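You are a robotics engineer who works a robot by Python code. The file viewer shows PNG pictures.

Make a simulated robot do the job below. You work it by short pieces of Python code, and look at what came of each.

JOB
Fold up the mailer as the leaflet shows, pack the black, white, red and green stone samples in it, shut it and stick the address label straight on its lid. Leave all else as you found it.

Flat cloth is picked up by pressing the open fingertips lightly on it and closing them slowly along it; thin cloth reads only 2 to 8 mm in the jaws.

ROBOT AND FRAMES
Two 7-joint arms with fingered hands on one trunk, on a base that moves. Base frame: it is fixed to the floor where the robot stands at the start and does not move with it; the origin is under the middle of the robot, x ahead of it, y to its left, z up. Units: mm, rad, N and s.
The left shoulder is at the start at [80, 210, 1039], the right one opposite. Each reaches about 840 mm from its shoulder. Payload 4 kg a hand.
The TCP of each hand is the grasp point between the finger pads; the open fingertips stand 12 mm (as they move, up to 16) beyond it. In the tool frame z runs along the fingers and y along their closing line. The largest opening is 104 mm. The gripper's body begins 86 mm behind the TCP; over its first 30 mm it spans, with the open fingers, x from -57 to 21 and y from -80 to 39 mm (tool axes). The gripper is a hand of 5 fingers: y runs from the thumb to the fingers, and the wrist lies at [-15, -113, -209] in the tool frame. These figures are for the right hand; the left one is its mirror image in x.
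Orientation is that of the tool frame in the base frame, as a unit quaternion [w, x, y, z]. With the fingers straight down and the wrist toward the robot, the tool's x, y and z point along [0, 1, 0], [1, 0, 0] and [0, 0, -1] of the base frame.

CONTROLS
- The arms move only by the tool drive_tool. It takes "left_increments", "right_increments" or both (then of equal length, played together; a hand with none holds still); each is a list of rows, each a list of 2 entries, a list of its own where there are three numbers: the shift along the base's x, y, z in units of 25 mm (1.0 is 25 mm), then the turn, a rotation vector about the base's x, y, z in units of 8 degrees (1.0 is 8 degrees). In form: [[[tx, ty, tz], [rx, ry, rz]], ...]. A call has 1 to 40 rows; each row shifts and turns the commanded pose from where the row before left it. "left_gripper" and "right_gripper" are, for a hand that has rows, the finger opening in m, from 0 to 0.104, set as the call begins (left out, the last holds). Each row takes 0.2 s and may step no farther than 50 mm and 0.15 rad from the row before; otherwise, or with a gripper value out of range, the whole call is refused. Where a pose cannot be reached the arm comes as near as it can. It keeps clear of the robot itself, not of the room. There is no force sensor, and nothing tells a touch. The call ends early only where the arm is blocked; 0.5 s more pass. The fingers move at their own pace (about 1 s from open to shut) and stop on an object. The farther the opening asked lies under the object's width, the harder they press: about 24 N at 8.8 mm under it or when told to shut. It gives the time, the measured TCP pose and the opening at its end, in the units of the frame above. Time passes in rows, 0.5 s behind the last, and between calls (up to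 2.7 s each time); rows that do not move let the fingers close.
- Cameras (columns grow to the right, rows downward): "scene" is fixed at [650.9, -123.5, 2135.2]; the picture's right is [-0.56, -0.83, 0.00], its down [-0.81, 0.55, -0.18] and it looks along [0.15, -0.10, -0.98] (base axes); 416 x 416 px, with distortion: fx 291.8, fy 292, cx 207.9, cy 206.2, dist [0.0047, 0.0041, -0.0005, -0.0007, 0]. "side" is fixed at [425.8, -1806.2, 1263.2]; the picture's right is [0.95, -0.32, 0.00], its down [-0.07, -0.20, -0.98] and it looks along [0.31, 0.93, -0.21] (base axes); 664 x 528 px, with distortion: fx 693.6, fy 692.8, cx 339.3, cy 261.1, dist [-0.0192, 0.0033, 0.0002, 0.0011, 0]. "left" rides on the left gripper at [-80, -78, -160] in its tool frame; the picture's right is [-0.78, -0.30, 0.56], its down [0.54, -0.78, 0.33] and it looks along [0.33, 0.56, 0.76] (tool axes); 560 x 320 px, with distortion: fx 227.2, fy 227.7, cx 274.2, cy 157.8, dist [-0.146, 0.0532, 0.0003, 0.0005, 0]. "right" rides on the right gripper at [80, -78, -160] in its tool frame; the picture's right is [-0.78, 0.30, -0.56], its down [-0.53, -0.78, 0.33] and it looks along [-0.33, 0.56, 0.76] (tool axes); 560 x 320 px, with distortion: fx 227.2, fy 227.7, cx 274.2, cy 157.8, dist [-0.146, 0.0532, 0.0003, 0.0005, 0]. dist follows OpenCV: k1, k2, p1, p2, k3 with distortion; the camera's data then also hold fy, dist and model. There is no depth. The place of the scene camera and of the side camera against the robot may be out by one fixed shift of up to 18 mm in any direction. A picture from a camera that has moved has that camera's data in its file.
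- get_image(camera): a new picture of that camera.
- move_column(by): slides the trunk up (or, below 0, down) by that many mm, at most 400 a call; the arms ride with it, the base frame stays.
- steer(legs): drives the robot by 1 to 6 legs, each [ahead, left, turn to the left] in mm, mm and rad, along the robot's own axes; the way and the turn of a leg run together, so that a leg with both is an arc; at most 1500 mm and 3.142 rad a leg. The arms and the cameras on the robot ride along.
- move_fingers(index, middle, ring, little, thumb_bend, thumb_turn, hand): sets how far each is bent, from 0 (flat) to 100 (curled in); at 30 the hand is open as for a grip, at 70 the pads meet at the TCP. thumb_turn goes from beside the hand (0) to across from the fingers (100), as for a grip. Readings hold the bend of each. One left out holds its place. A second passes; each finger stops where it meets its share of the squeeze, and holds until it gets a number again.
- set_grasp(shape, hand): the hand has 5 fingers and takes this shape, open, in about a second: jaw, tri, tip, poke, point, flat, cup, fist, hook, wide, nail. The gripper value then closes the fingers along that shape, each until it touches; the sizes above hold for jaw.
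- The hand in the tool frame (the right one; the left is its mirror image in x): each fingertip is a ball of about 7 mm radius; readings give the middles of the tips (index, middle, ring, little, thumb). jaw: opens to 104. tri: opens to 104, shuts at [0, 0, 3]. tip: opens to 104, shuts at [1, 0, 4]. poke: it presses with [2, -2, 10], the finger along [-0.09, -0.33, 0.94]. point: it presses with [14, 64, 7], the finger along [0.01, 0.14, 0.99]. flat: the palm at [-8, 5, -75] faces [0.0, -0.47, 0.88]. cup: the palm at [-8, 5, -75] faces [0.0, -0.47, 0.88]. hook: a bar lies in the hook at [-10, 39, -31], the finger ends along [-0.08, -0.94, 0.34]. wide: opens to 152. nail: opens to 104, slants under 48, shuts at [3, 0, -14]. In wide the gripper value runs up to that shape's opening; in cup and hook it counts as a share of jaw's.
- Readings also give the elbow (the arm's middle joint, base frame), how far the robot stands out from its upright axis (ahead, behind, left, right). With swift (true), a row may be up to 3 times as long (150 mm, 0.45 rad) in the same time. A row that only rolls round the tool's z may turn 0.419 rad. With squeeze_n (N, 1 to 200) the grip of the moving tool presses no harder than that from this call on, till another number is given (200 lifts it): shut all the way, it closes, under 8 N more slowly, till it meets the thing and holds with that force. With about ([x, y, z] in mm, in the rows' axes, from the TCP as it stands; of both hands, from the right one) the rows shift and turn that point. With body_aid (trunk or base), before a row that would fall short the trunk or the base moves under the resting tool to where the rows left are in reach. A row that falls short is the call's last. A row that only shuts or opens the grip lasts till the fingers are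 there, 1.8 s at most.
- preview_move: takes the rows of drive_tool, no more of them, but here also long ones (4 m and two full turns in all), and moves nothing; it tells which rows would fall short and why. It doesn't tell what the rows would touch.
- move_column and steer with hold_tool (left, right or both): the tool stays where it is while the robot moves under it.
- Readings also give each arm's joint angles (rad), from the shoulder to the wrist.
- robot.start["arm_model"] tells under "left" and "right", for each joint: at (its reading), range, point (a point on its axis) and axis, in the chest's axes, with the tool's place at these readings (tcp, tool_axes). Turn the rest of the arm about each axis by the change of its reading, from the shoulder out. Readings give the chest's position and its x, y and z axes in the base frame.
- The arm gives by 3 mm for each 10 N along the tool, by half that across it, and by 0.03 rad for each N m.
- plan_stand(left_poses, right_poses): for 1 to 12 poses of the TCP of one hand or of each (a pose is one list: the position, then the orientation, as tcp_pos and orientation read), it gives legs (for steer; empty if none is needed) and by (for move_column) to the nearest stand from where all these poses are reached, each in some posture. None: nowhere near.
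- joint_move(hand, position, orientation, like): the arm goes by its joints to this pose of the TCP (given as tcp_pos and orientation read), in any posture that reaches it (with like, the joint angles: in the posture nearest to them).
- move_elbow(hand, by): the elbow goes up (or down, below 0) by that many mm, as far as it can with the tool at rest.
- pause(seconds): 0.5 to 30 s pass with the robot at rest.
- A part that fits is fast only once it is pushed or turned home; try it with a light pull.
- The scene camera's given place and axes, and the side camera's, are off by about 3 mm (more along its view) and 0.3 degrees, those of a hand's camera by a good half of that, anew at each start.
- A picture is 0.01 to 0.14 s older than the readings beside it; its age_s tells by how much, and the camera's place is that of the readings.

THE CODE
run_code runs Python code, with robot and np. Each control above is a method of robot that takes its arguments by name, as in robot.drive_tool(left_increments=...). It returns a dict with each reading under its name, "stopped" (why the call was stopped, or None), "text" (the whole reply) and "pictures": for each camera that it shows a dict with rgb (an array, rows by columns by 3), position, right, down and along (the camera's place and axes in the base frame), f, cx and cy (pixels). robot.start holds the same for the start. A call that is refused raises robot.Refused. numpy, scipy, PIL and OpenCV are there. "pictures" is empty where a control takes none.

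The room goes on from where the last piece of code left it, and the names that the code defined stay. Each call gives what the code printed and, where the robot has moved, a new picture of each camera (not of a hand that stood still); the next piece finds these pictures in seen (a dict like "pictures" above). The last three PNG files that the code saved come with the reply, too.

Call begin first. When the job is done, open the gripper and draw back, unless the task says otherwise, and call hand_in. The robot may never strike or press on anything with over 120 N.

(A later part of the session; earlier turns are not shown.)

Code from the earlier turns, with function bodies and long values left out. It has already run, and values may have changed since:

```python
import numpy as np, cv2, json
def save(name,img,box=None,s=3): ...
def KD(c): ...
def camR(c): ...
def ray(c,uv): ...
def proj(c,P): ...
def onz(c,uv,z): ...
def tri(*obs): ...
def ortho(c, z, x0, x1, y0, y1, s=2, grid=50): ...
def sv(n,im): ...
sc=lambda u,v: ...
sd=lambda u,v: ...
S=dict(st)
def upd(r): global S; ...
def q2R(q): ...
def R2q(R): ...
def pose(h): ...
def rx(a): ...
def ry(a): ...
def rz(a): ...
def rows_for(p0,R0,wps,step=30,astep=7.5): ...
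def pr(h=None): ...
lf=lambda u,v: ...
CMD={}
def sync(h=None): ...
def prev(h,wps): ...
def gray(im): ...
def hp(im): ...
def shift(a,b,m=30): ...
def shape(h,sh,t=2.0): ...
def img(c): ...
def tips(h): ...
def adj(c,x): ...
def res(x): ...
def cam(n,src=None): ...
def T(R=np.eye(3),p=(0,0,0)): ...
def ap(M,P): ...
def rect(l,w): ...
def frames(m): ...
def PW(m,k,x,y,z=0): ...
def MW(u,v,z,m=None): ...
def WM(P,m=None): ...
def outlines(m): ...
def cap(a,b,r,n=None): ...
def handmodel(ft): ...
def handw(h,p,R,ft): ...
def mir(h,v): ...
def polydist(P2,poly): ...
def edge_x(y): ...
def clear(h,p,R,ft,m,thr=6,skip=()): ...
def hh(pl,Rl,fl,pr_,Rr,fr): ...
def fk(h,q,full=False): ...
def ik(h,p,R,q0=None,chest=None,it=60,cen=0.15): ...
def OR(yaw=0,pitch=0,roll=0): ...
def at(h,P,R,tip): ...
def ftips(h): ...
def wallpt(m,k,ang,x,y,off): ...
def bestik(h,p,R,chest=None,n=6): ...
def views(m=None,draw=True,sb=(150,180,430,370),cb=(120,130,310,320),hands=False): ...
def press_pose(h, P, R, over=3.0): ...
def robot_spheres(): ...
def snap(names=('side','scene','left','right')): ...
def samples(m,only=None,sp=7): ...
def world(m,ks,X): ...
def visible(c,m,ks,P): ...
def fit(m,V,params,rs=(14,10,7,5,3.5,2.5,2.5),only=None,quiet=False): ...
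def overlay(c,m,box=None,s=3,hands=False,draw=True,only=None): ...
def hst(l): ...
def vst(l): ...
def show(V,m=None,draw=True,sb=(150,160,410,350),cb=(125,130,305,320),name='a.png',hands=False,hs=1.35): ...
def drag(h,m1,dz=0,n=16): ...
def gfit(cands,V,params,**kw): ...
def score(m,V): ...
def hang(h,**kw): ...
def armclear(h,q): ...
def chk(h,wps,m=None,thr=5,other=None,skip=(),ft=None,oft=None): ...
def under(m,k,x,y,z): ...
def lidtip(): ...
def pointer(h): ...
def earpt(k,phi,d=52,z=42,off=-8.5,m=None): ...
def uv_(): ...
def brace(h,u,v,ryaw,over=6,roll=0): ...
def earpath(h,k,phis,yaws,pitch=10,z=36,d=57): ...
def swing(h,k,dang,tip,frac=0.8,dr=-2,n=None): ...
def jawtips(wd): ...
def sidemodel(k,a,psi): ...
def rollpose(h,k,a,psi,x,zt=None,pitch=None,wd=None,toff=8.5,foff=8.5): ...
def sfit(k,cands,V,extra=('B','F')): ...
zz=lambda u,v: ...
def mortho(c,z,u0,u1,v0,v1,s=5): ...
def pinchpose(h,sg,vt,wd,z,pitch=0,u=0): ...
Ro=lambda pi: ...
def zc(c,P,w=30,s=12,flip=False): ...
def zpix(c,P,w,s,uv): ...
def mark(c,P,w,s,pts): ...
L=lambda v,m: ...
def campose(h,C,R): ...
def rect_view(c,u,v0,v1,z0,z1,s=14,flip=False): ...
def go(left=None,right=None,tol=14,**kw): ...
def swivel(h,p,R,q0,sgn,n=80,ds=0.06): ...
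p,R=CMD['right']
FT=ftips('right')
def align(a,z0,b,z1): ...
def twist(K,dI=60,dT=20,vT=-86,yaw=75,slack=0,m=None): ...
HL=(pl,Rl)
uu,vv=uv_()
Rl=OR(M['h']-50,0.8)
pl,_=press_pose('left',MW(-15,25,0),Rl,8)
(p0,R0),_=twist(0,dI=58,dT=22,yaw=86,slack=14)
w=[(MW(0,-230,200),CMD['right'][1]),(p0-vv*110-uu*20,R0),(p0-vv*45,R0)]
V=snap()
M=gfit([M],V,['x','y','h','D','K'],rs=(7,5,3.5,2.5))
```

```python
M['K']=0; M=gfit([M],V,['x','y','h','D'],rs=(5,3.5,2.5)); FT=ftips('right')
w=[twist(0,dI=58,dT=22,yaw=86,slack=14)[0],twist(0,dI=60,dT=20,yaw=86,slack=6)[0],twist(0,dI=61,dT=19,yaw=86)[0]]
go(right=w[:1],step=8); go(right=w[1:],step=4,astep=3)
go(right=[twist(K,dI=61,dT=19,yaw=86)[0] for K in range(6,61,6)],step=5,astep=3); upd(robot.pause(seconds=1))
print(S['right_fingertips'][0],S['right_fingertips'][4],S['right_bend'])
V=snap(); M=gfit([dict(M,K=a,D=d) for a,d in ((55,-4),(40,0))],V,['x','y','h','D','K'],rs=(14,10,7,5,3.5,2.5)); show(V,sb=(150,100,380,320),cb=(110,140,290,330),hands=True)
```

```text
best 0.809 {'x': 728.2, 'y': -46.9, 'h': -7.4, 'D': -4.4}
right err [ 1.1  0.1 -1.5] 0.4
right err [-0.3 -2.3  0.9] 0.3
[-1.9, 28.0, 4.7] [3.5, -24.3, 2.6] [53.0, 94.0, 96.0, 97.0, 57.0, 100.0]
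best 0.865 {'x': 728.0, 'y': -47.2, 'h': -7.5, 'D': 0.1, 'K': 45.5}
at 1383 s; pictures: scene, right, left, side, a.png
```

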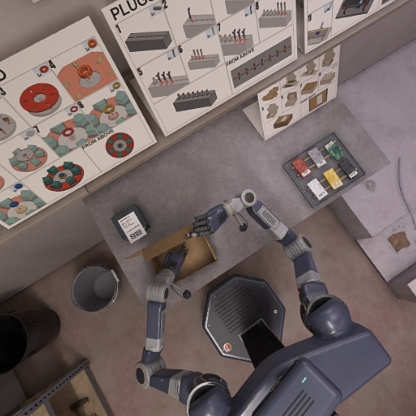

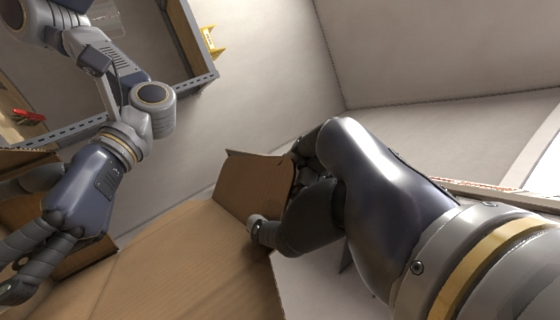

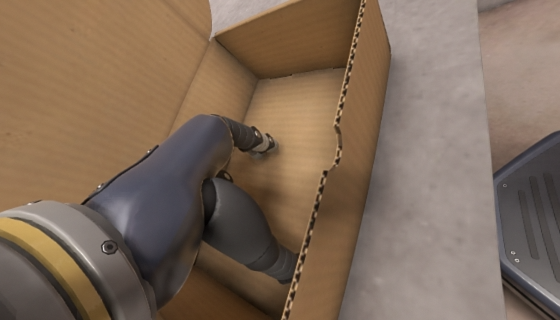

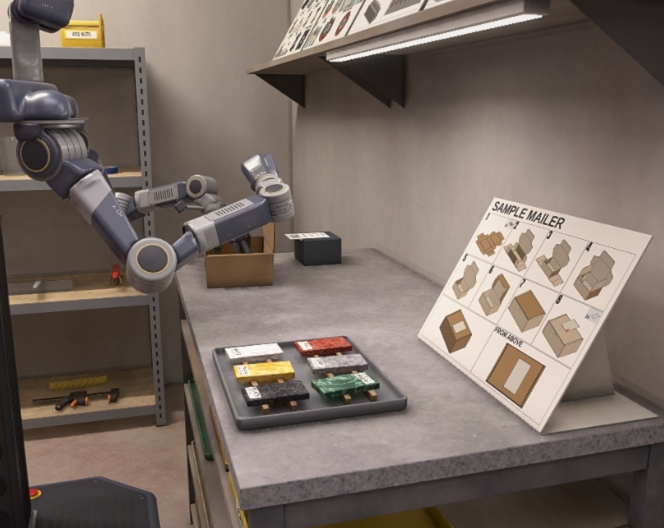

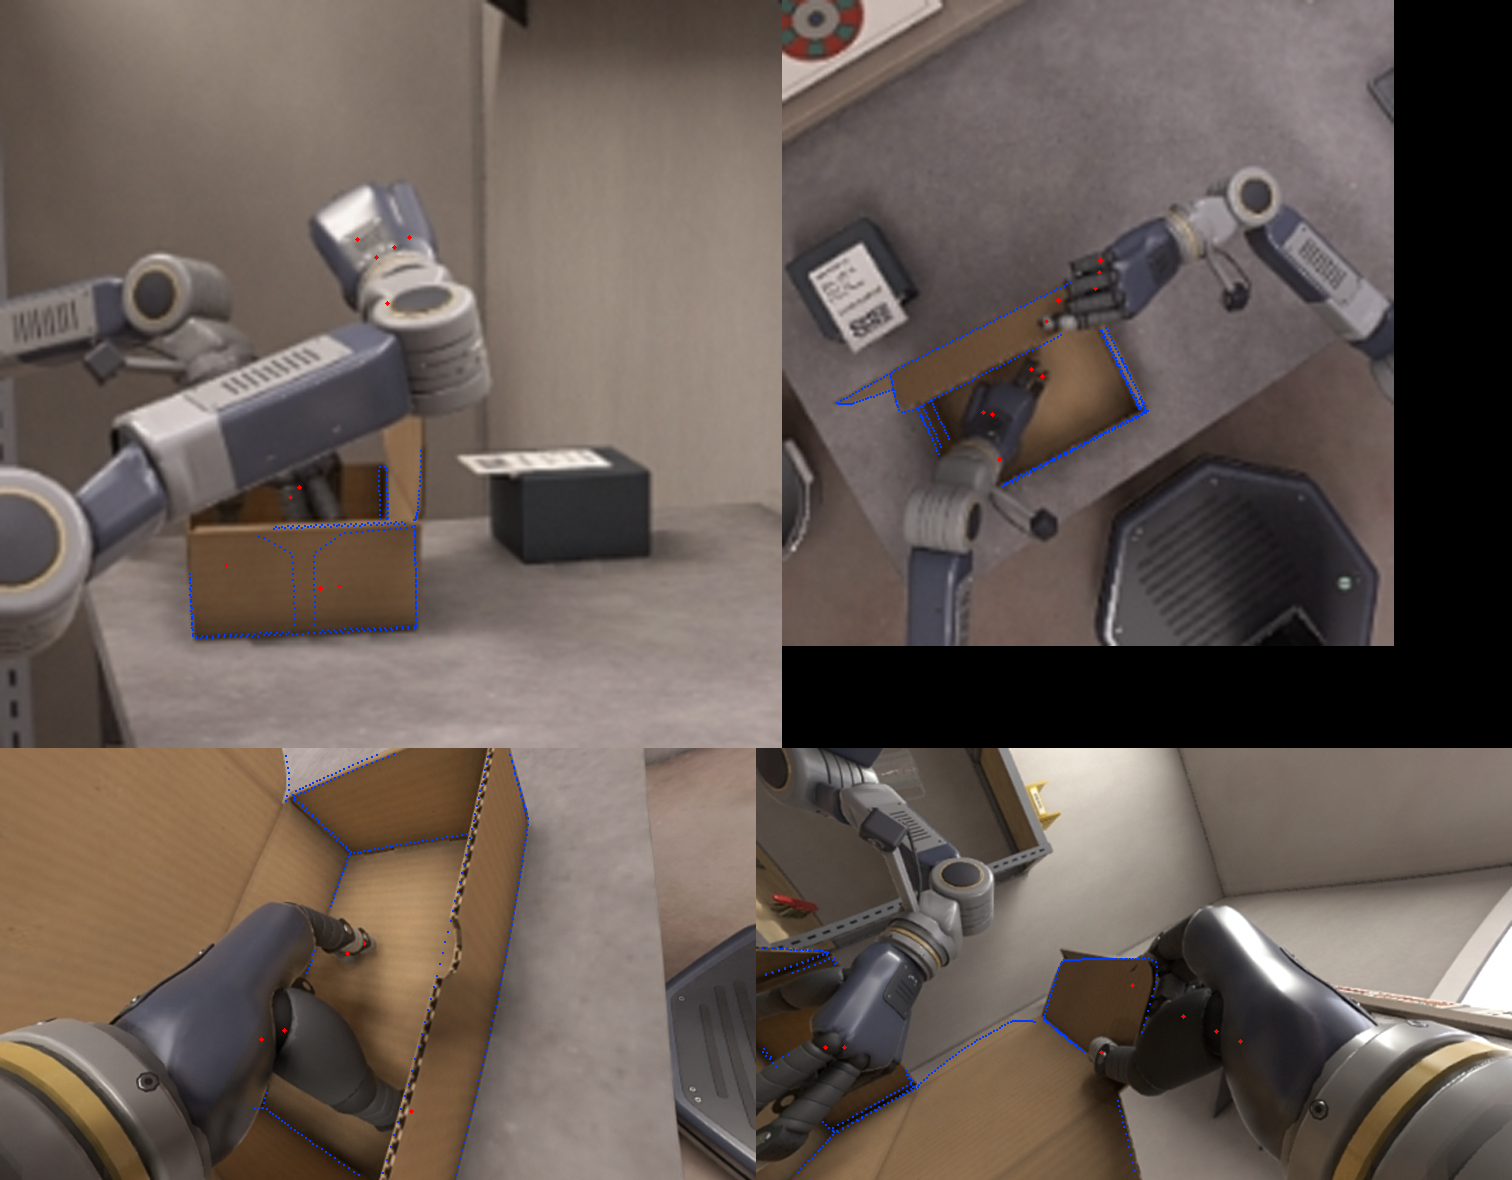

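```python
FT=ftips('right'); w=swing('right','K',58,FT[0],frac=1.0,dr=0,n=20)
chk('right',[w[6][:2],w[13][:2],w[-1][:2]],[dict(M,K=M['K']+58*t) for t in (7/20,14/20,1)],thr=3); print(prev('right',w)[:100])
go(right=w); upd(robot.pause(seconds=0.5))
V=snap(); M=gfit([dict(M,K=a,D=d) for a,d in ((103,0),(92,3))],V,['x','y','h','D','K'],rs=(14,10,7,5,3.5,2.5)); show(V,sb=(150,100,380,320),cb=(110,140,290,330),hands=True)
```

```text
0 [ 770. -131. 1097.] ik 0.0 0.57 arm 72 hh 159 {'K:index_m': 2.5, 'K:index': 1.4, 'K:thumb': -0.3}
1 [ 767. -131. 1086.] ik 0.0 0.44 arm 69 hh 147 {'D:thumb': 1.7, 'WR:thumb_p': 2.9, 'K:index_m': 2.5, 'K:index': 1.4, 'K:thumb': -0.3}
2 [ 767. -131. 1076.] ik 0.0 0.22 arm 68 hh 138 {'D:thumb': -1.2, 'WR:thumb_p': -1.8, 'WR:thumb': 0.7, 'K:index_m': 2.5, 'K:index': 1.4, 'K:thumb': -0.3}
every row is in reach
right fingertips at the last pose, as now bent (base frame): [[746.0, -115.0, 
right err [ 1.4 -1.  -0.3] 0.4
best 0.851 {'x': 728.3, 'y': -46.8, 'h': -7.3, 'D': -1.7, 'K': 104.8}
at 1391 s; pictures: scene, right, side, a.png
```

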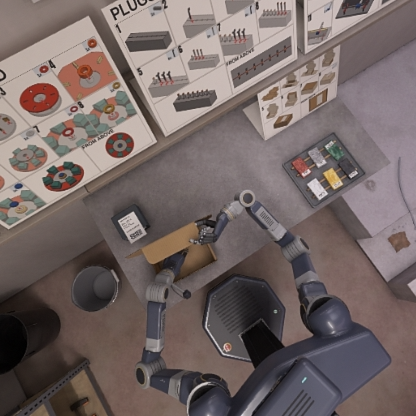

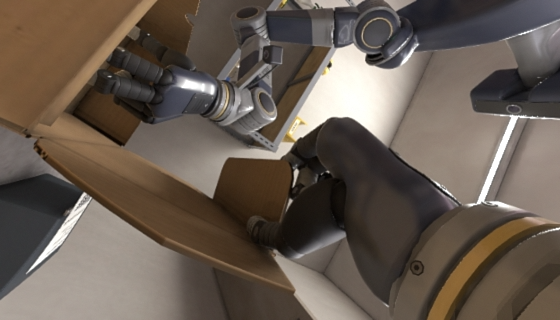

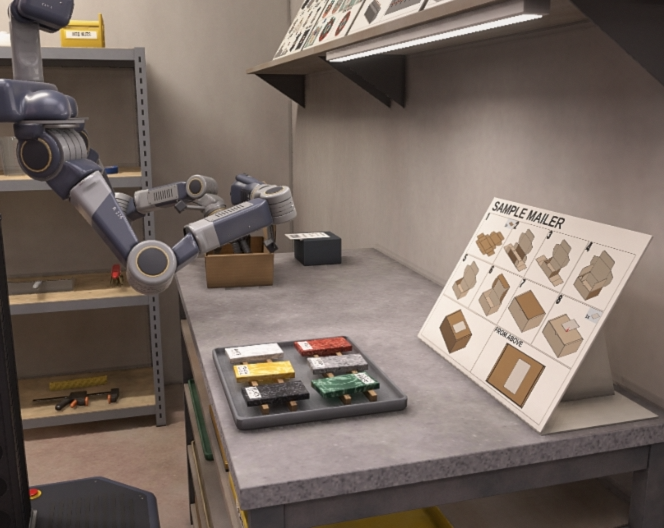

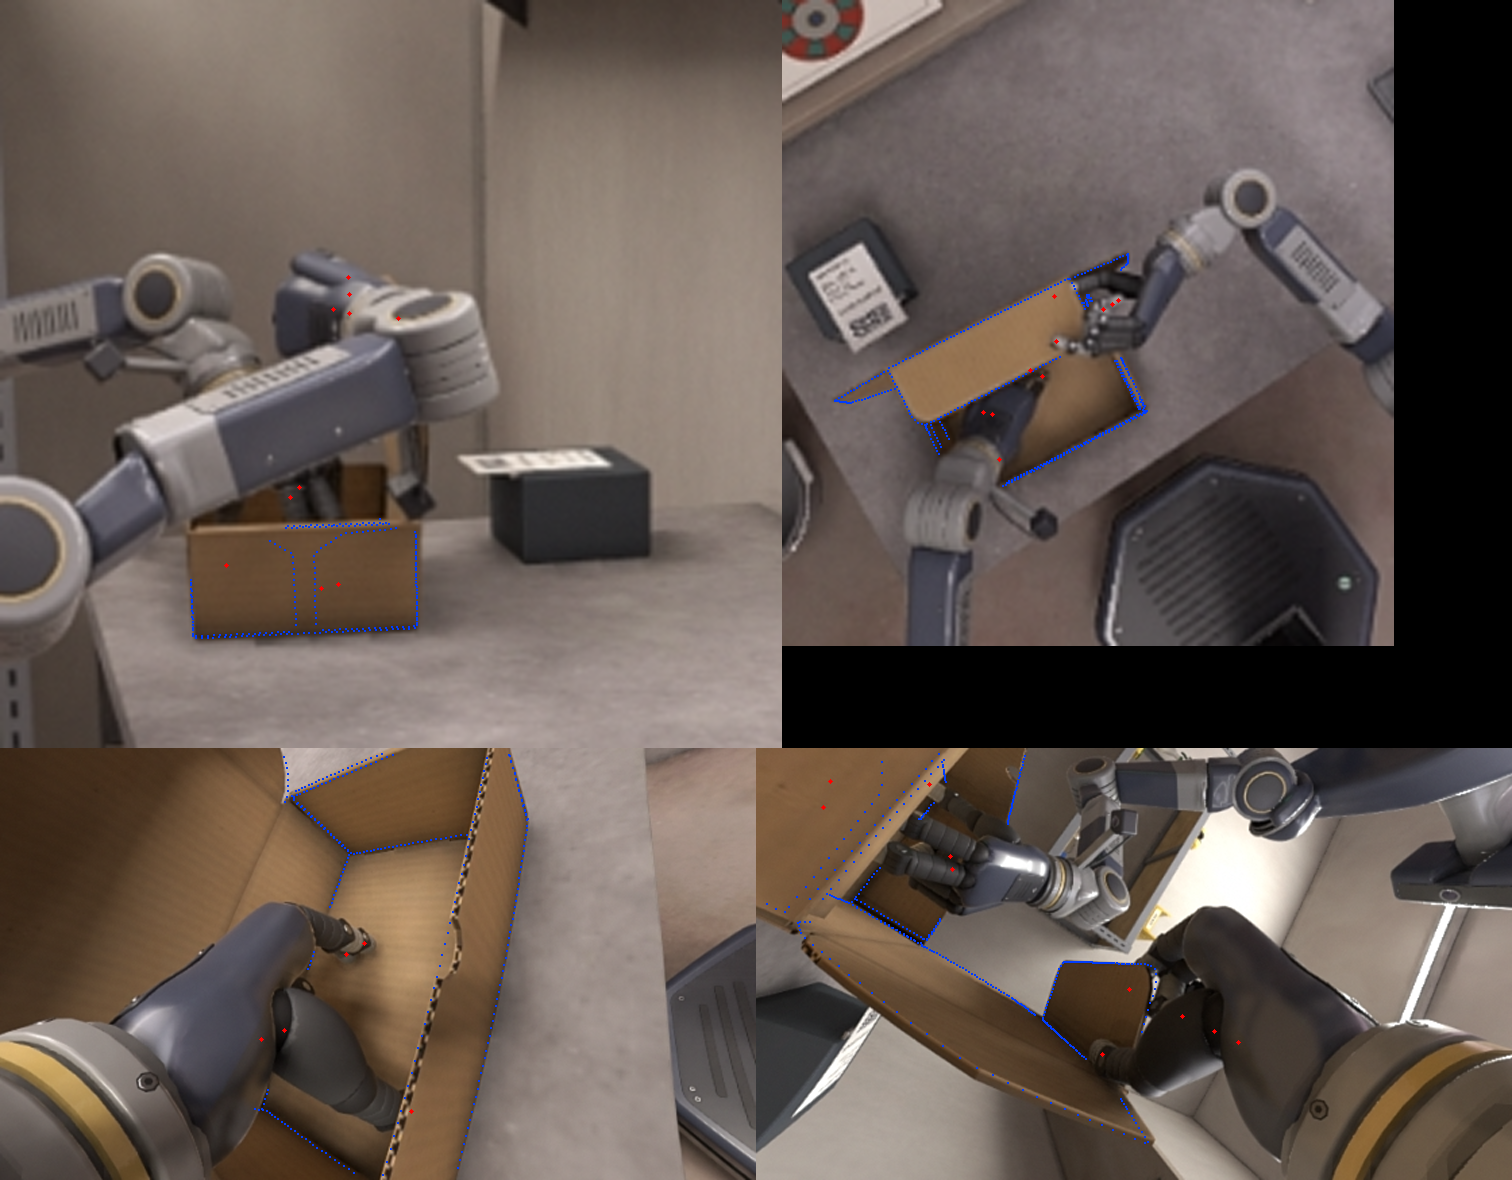

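```python
uu,vv=uv_(); w=swing('right','K',-42,FT[0],frac=1.0,dr=0,n=8); p,R=w[-1][:2]
go(right=w); go(right=[(p-vv*50+[0,0,4],R),(p-vv*110+[0,0,10]-uu*10,R)],step=10); upd(robot.pause(seconds=2))
V=snap(); M=gfit([dict(M,K=a,D=d) for a,d in ((72,-3),(82,0))],V,['x','y','h','D','K','WR'],rs=(14,10,7,5,3.5,2.5)); show(V,sb=(150,100,380,320),cb=(110,140,290,330))
```

```text
right err [ 2.6 -0.8  0.2] 0.3
right err [ 1.6 -0.9  1.2] 0.4
best 0.838 {'x': 729.0, 'y': -44.6, 'h': -7.6, 'D': -5.6, 'K': 70.6, 'WR': -1.3}
at 1401 s; pictures: scene, right, side, a.png
```

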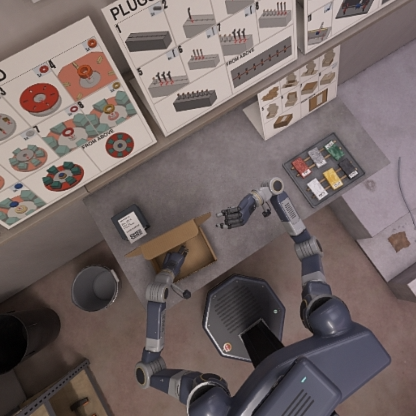

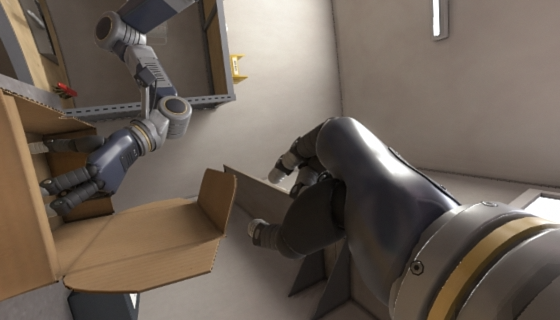

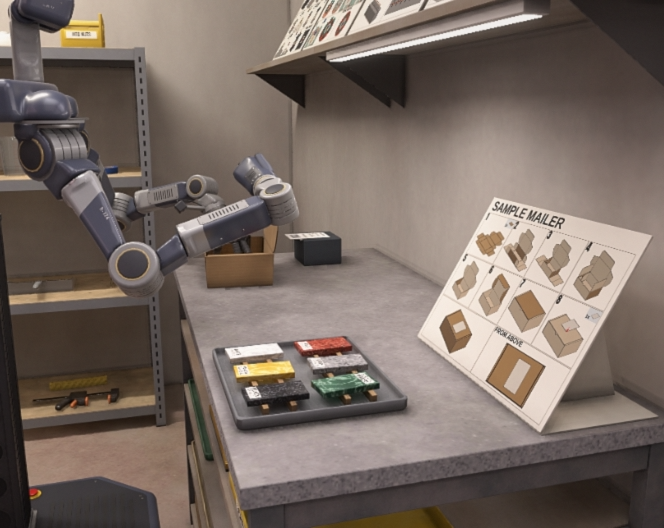

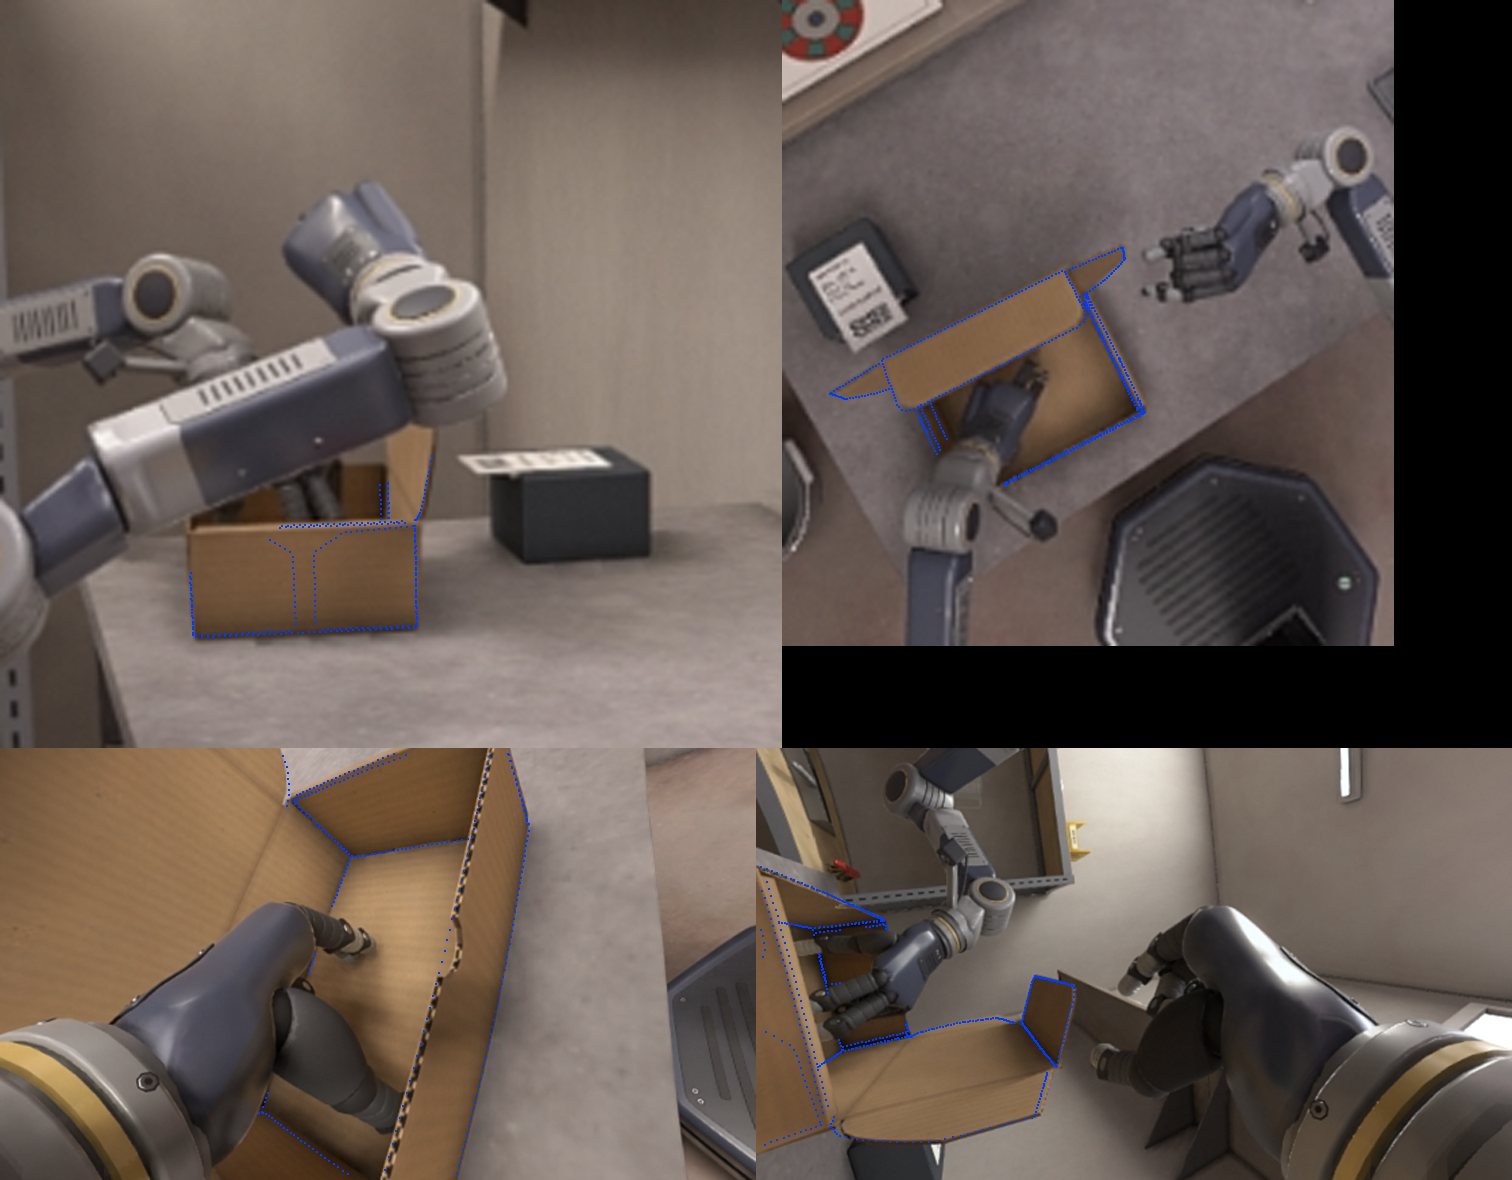

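```python
p,R=CMD['right']; go(right=(MW(40,-330,190),OR(M['h']+100,30)),step=18)
upd(robot.set_grasp(shape='point',hand='right')); upd(robot.pause(seconds=3)); upd(robot.move_fingers(index=2,hand='right')); upd(robot.pause(seconds=2)); IT=ftips('right')[0]; print(ftips('right').round().tolist(),S['right_bend'])
def wingpose(h,W,yaw,d=47,hh_=54,pitch=15,D=None,off=-8.5,tip=None):
    k='WR' if h=='right' else 'WL'; sg=1 if h=='right' else -1
    m=dict(M,**{k:W}); m['D']=M['D'] if D is None else D
    return at(h,PW(m,k,d,sg*hh_,off),OR(M['h']+sg*yaw,pitch),IT if tip is None else tip),m
ww=[wingpose('right',W,y) for W,y in ((-10,122),(0,122),(30,118),(60,108),(90,92),(110,80),(125,72))]
chk('right',[w[0] for w in ww],[w[1] for w in ww],thr=5); print(prev('right',[w[0] for w in ww])[:200])
```

```text
[[10.0, 94.0, -22.0], [-9.0, -8.0, -58.0], [-25.0, -10.0, -62.0], [-37.0, -10.0, -66.0], [18.0, 31.0, -27.0]] [2.0, 100.0, 100.0, 100.0, 99.0, 87.0]
0 [ 854. -287.  936.] ik 335.3 0.0 arm 268 hh 161 {'WR:index_m': 3.8, 'WR:index': 0.5}
1 [ 846. -289.  937.] ik 267.0 0.0 arm 265 hh 160 {'WR:index': 0.5}
2 [ 817. -286.  939.] ik 0.0 0.15 arm 200 hh 152 {'WR:index': 0.5}
3 [ 785. -275.  941.] ik 0.0 0.34 arm 160 hh 138 {'WR:index': 0.5}
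4 [ 754. -255.  942.] ik 0.0 0.6 arm 139 hh 116 {'WR:index': 0.5}
5 [ 738. -238.  942.] ik 0.0 0.76 arm 137 hh 102 {'WR:index': 0.5}
6 [ 732. -223.  942.] ik 0.0 0.85 arm 136 hh 93 {'WR:index': 0.5}
right hand would fall short: row 4, 5 (row 4: joint 4 at its end (1 is at the shoulder); short by 40.0 mm and 0.105 rad; another posture of the arm reaches the last pose; with body_aid the robot looks
at 1415 s; pictures: scene, right, side
```

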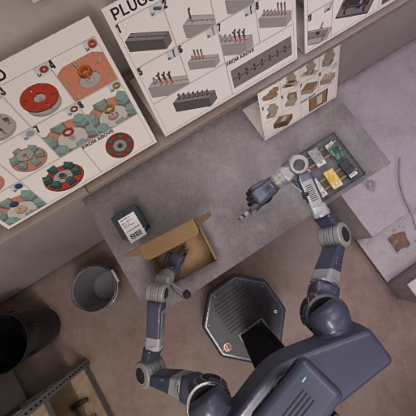

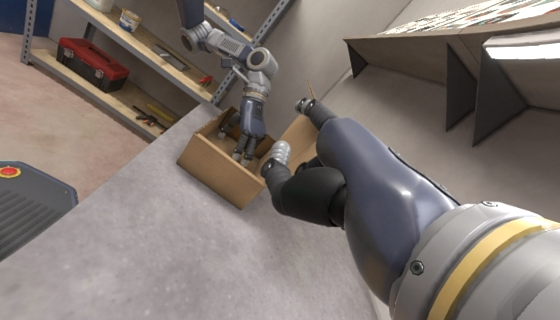

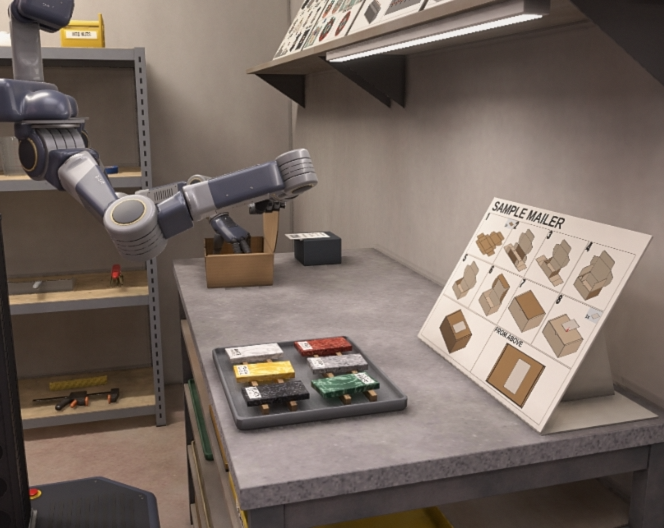

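```python
seq=((-10,101),(0,101),(15,102),(30,102),(45,101),(60,99),(75,95),(90,90))
ww=[wingpose('right',W,y,pitch=12) for W,y in seq]
chk('right',[w[0] for w in ww[:3]],[w[1] for w in ww[:3]],thr=5)
uu,vv=uv_(); w0=[(ww[0][0][0]-vv*45+[0,0,20],ww[0][0][1]),ww[0][0]]; t=prev('right',w0+[w[0] for w in ww]); print(t[:200])
if t.startswith('every'):
    go(right=w0,step=12); sync('right'); go(right=[w[0] for w in ww[1:]],step=5); upd(robot.pause(seconds=0.5))
    V=snap(); M=gfit([dict(M,WR=a,D=d) for a,d in ((88,-3),(75,5))],V,['x','y','h','D','K','WR'],rs=(14,10,7,5,3.5,2.5)); show(V,sb=(150,100,380,320),cb=(110,140,290,330),hands=True)
```

```text
0 [ 825. -301.  940.] ik 0.0 0.4 arm 181 hh 161 {'WR:index_m': -0.5, 'WR:index': 0.5}
1 [ 817. -302.  941.] ik 0.0 0.4 arm 176 hh 160 {'WR:index_m': 1.5, 'WR:index': 0.5}
2 [ 806. -301.  942.] ik 0.0 0.39 arm 173 hh 157 {'WR:index_m': 4.4, 'WR:index': 0.5}
every row is in reach
right fingertips at the last pose, as now bent (base frame): [[752.0, -170.0, 988.0], [758.0, -278.0, 1002.0], [774.0, -284.0, 1006.0], [786.0, -287.0, 1009.0], [737.0, -232.0, 9
right err [ 1.3 -0.8 -0.3] 0.1
best 0.851 {'x': 725.6, 'y': -44.9, 'h': -8.2, 'D': 1.5, 'K': 65.9, 'WR': 88.4}
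at 1428 s; pictures: scene, right, side, a.png
```

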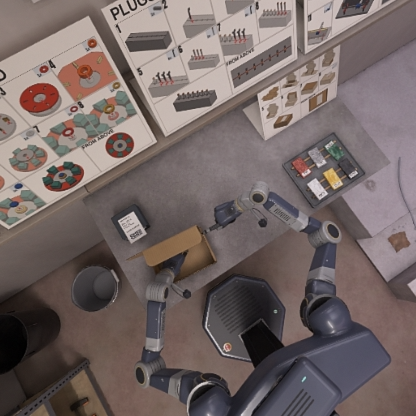

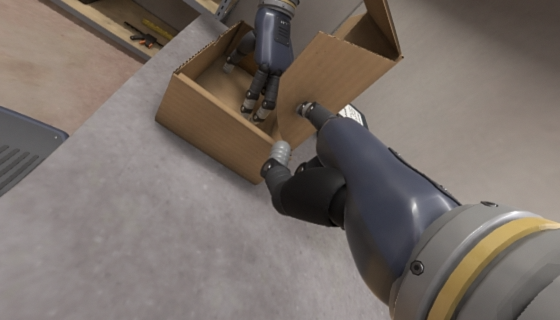

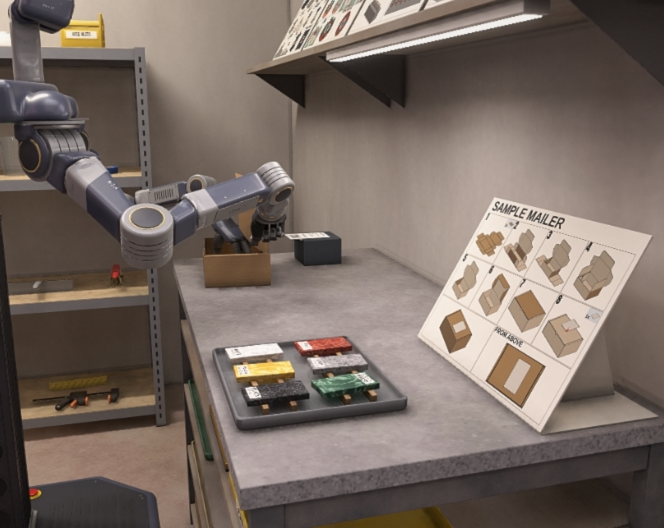

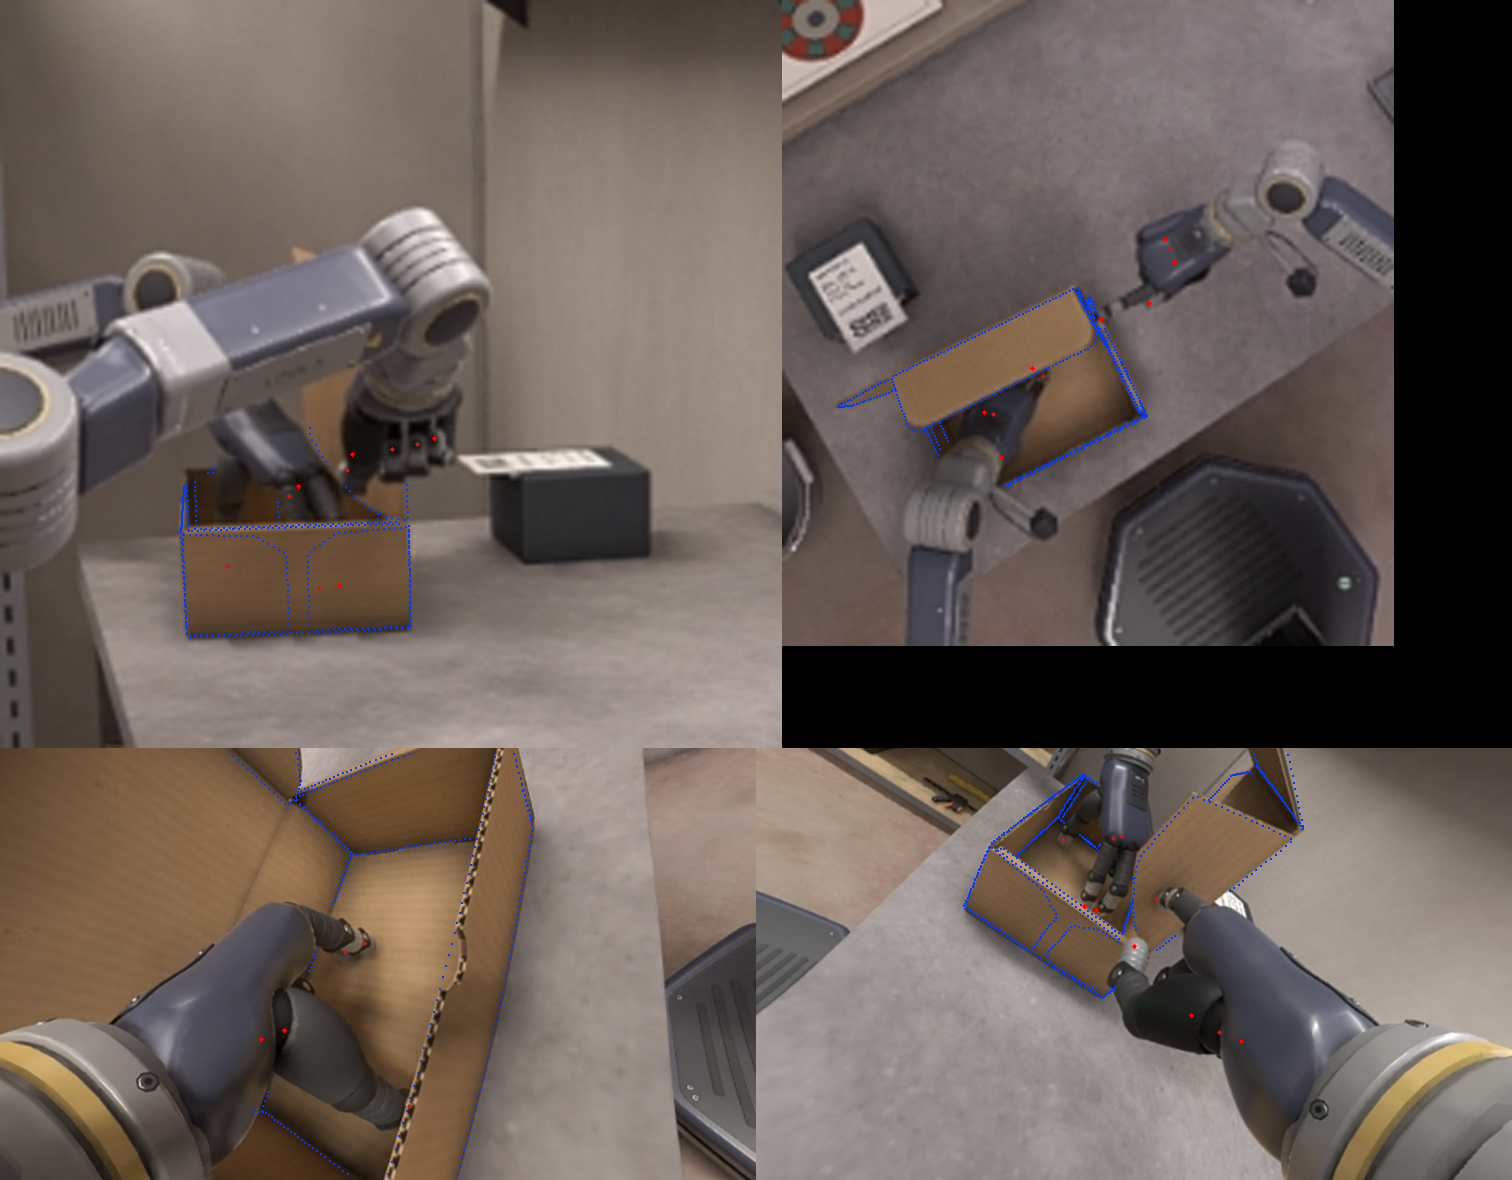

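```python
IT=ftips('right')[0]; w=swing('right','WR',37,IT,frac=0.55,dr=0,n=12)
chk('right',[w[-1][:2]],dict(M,WR=125),thr=5); print(clear('left',*pose('left'),ftips('left'),dict(M,WR=128),15,skip=('base',)))
P90=CMD['right']; go(right=w); upd(robot.pause(seconds=0.5))
V=snap(); Mf=gfit([dict(M,WR=a) for a in (122,112)],V,['x','y','h','D','WR'],rs=(14,10,7,5,3.5,2.5))
uu,vv=uv_(); go(right=[w[6][:2],P90,(P90[0]-vv*25,P90[1])],step=8); upd(robot.pause(seconds=2))
V=snap(); M=gfit([dict(Mf,WR=a) for a in (90,80)],V,['x','y','h','D','K','WR'],rs=(14,10,7,5,3.5,2.5)); show(V,sb=(150,100,380,320),cb=(110,140,290,330),hands=True)
```

```text
0 [ 725. -229.  946.] ik 0.0 0.83 arm 150 hh 97 {'WR:index': 1.7}
{'table:index': 3.2, 'table:middle': 2.9, 'table:thumb': 1.4}
best 0.849 {'x': 726.1, 'y': -44.3, 'h': -8.2, 'D': -6.1, 'WR': 119.1}
right err [-2.  -0.7  1.2] 0.2
best 0.861 {'x': 725.8, 'y': -44.8, 'h': -8.0, 'D': -7.6, 'K': 71.5, 'WR': 89.6}
at 1440 s; pictures: scene, right, side, a.png
```

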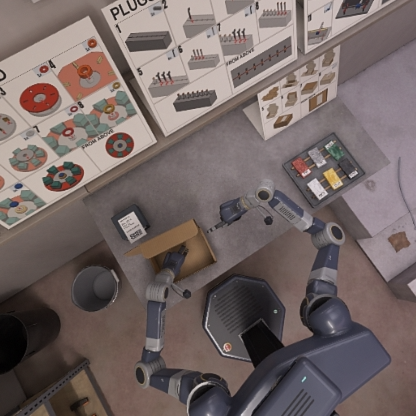

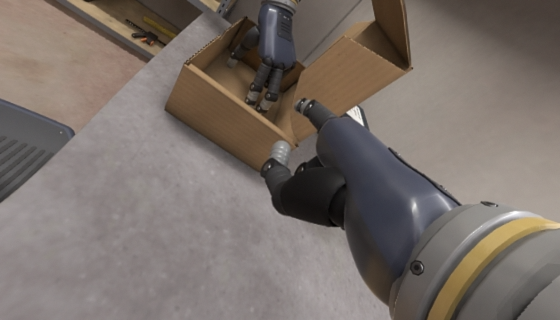

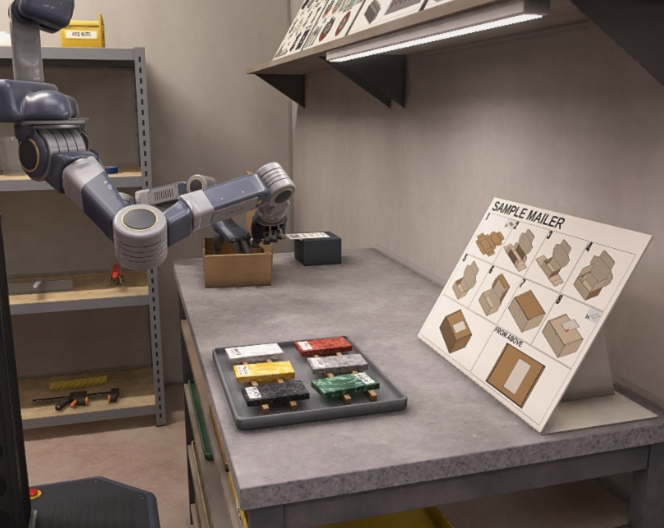

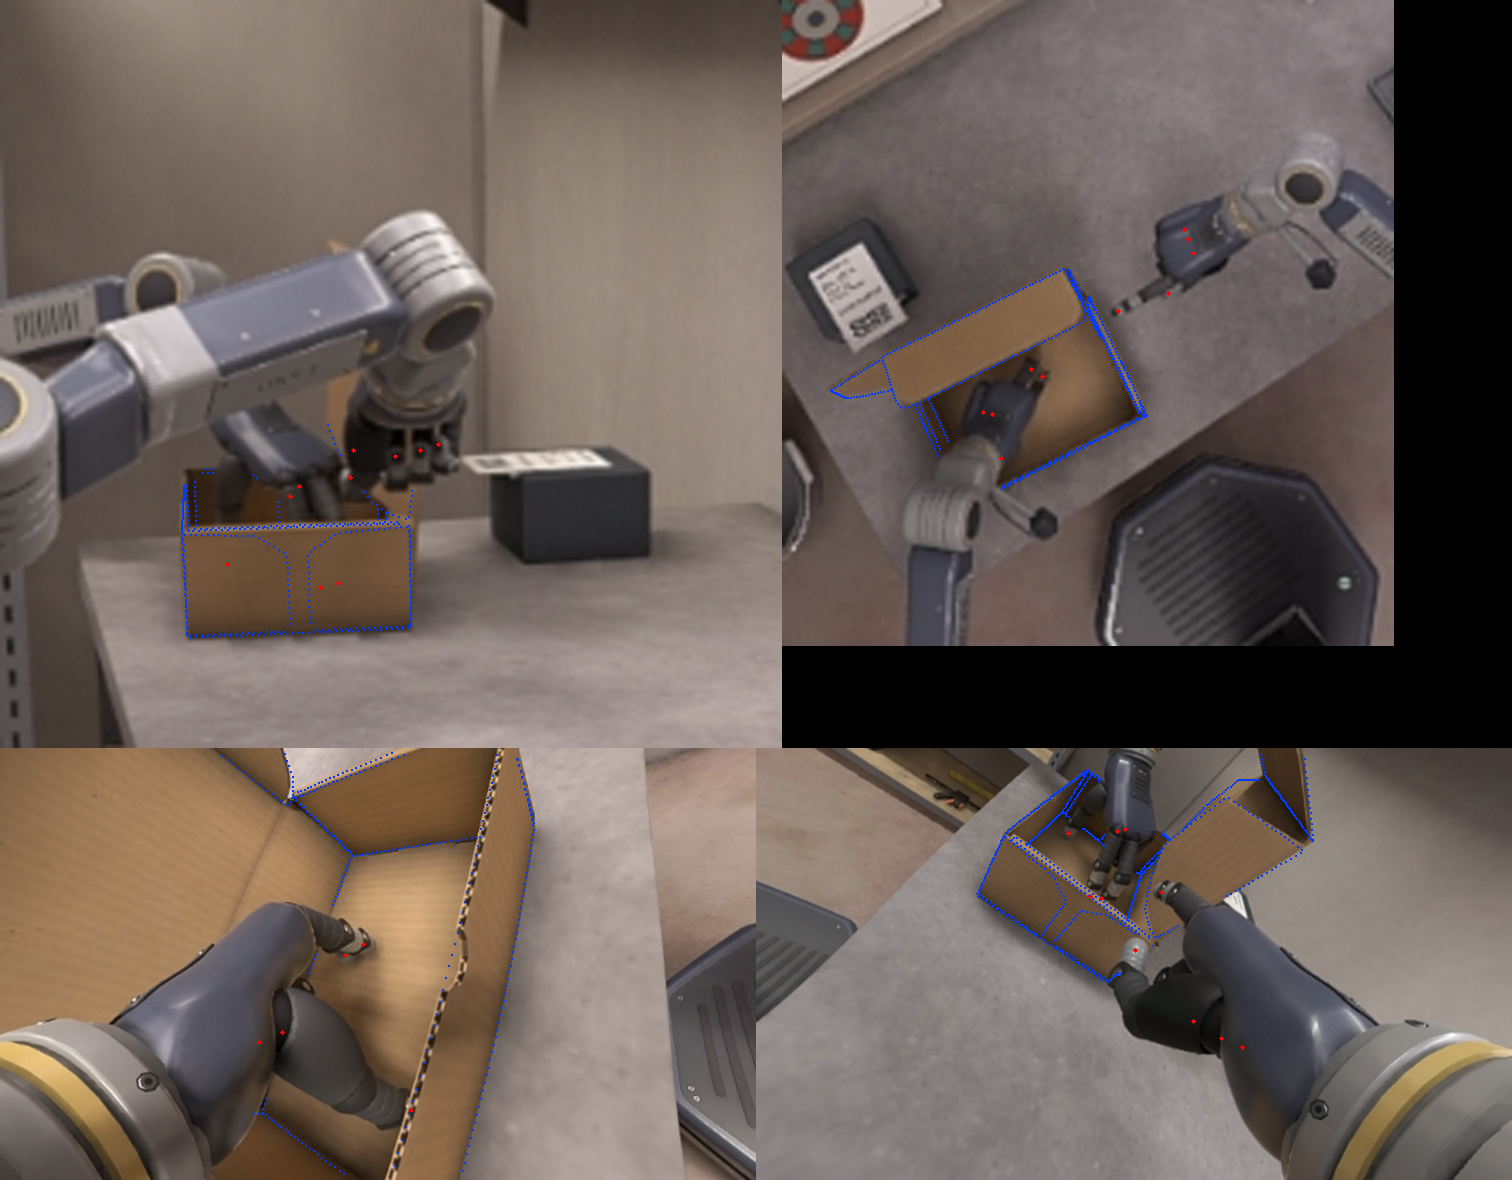

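```python
uu,vv=uv_(); p,R=CMD['left']; pr_,Rr_=CMD['right']
go(left=[(p+[0,0,14],R),(p+[0,0,60]-uu*5,R),(p+[0,0,115]-uu*35,R),(MW(-50,220,170),OR(M['h']-70,10))],right=[(pr_-vv*30-uu*20+[0,0,20],Rr_),(MW(-70,-200,160),OR(M['h']+55,5))],step=14)
upd(robot.set_grasp(shape='tri',hand='right')); upd(robot.set_grasp(shape='point',hand='left')); upd(robot.pause(seconds=3))
go(right=CMD['right'],right_gripper=0.104); upd(robot.move_fingers(index=2,hand='left')); upd(robot.pause(seconds=2)); IT=ftips('left')[0]; print(ftips('left').round().tolist(),S['left_bend'])
Rr=OR(M['h']+45,0.8); prr,_=press_pose('right',MW(-14,-15,0),Rr,8)
w=[(prr+[0,0,125]-uu*35,Rr),(prr+[0,0,85]-uu*12,Rr),(prr+[0,0,14],Rr)]
chk('right',w+[(prr,Rr)],dict(M,WL=125),thr=12,skip=('base',)); print(prev('right',w)[:100])
seq=((-10,99),(0,99),(15,100),(30,100),(45,100),(60,98),(75,94),(90,90))
ww=[wingpose('left',W,y,pitch=10) for W,y in seq]
chk('left',[w_[0] for w_ in ww[::2]],[w_[1] for w_ in ww[::2]],thr=5,other=(prr,Rr))
```

```text
left err [1.8 1.  0.7] 0.2
[[11.0, 97.0, -25.0], [-10.0, -6.0, -57.0], [-27.0, -10.0, -63.0], [-37.0, -9.0, -67.0], [18.0, 30.0, -27.0]] [0.0, 100.0, 100.0, 100.0, 98.0, 87.0]
0 [675. -53. 980.] ik 0.0 0.68 arm 214 hh 96 {}
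1 [698. -56. 940.] ik 0.0 0.78 arm 189 hh 108 {'F:thumb': 6.9}
2 [710. -58. 869.] ik 0.0 0.9 arm 138 hh 147 {'F:thumb_p': 11.9, 'table:index': 9.0, 'table:middle': 8.0, 'table:thumb': 8.5}
3 [710. -58. 855.] ik 0.0 0.9 arm 119 hh 154 {'F:thumb_p': 11.7, 'table:index_m': 11.8, 'table:index': -5.0, 'table:middle_m': 11.2, 'table:middle': -6.0, 'table:thumb': -5.5}
every row is in reach
right fingertips at the last pose, as now bent (base frame): [[751.0, -15.0, 8
0 [889. 180. 938.] ik 559.4 0.0 arm 300 hh 157 {'WL:index_m': -1.1, 'WL:index': -0.1}
1 [870. 185. 941.] ik 479.4 0.0 arm 297 hh 153 {'WL:index_m': 4.0, 'WL:index': 0.5}
2 [846. 180. 944.] ik 320.0 0.0 arm 285 hh 142 {'WL:index': 0.5}
3 [819. 167. 947.] ik 0.0 0.11 arm 215 hh 122 {'WL:index': 0.5}
at 1458 s; pictures: scene, right, left, side
```

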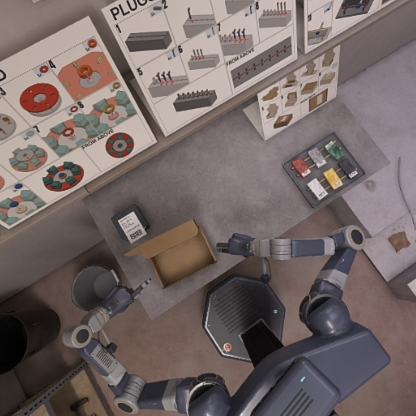

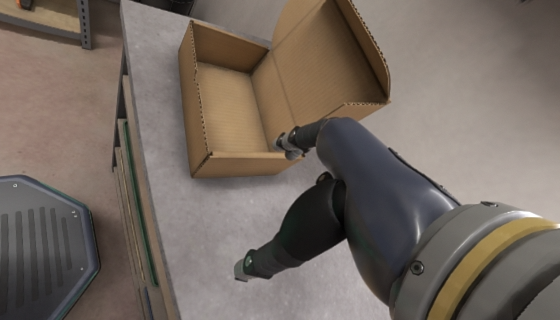

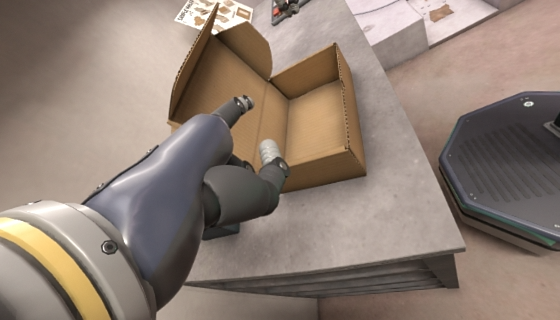

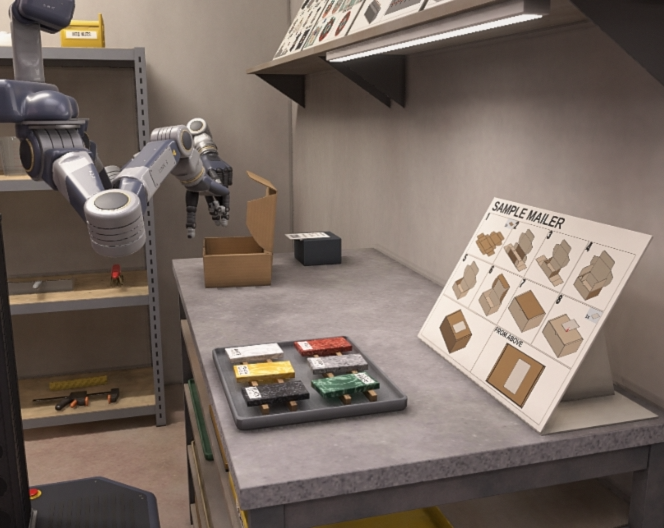

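```python
V=snap(); M=gfit([M],V,['x','y','h','D','K','WR'],rs=(7,5,3.5,2.5))
M1=dict(M,x=700,y=-190,h=8); M0=M; M=M1
ww=[wingpose('left',W,y,pitch=10) for W,y in seq]; chk('left',[w_[0] for w_ in ww[::2]],[w_[1] for w_ in ww[::2]],thr=3,other=(prr+[0,-300,0],Rr)); M=M0
Rg=OR(M['h'],0); pg=MW(-80,-45,48)
w=[(pg+[0,0,80],Rg),(pg,Rg)]; chk('right',w,thr=8,ft=jawtips(36)); print(prev('right',w)[:100])
```

```text
best 0.87 {'x': 724.6, 'y': -45.2, 'h': -7.9, 'D': -8.2, 'K': 71.6, 'WR': 87.6}
0 [795.  71. 938.] ik 0.0 0.43 arm 167 hh 297 {'WL:index_m': -1.3, 'WL:index': -0.2}
1 [776.  71. 941.] ik 0.0 0.45 arm 171 hh 297 {'WL:index': 0.5}
2 [754.  59. 945.] ik 0.0 0.49 arm 173 hh 286 {'WL:index': 0.5}
3 [732.  40. 947.] ik 0.0 0.59 arm 172 hh 267 {'WL:index': 0.5}
0 [639. -79. 979.] ik 0.0 0.22 arm 280 hh 148 {}
1 [639. -79. 899.] ik 0.0 0.35 arm 212 hh 133 {}
every row is in reach
right fingertips at the last pose, as now bent (base frame): [[698.0, -78.0, 8
at 1462 s; pictures: scene, side
```

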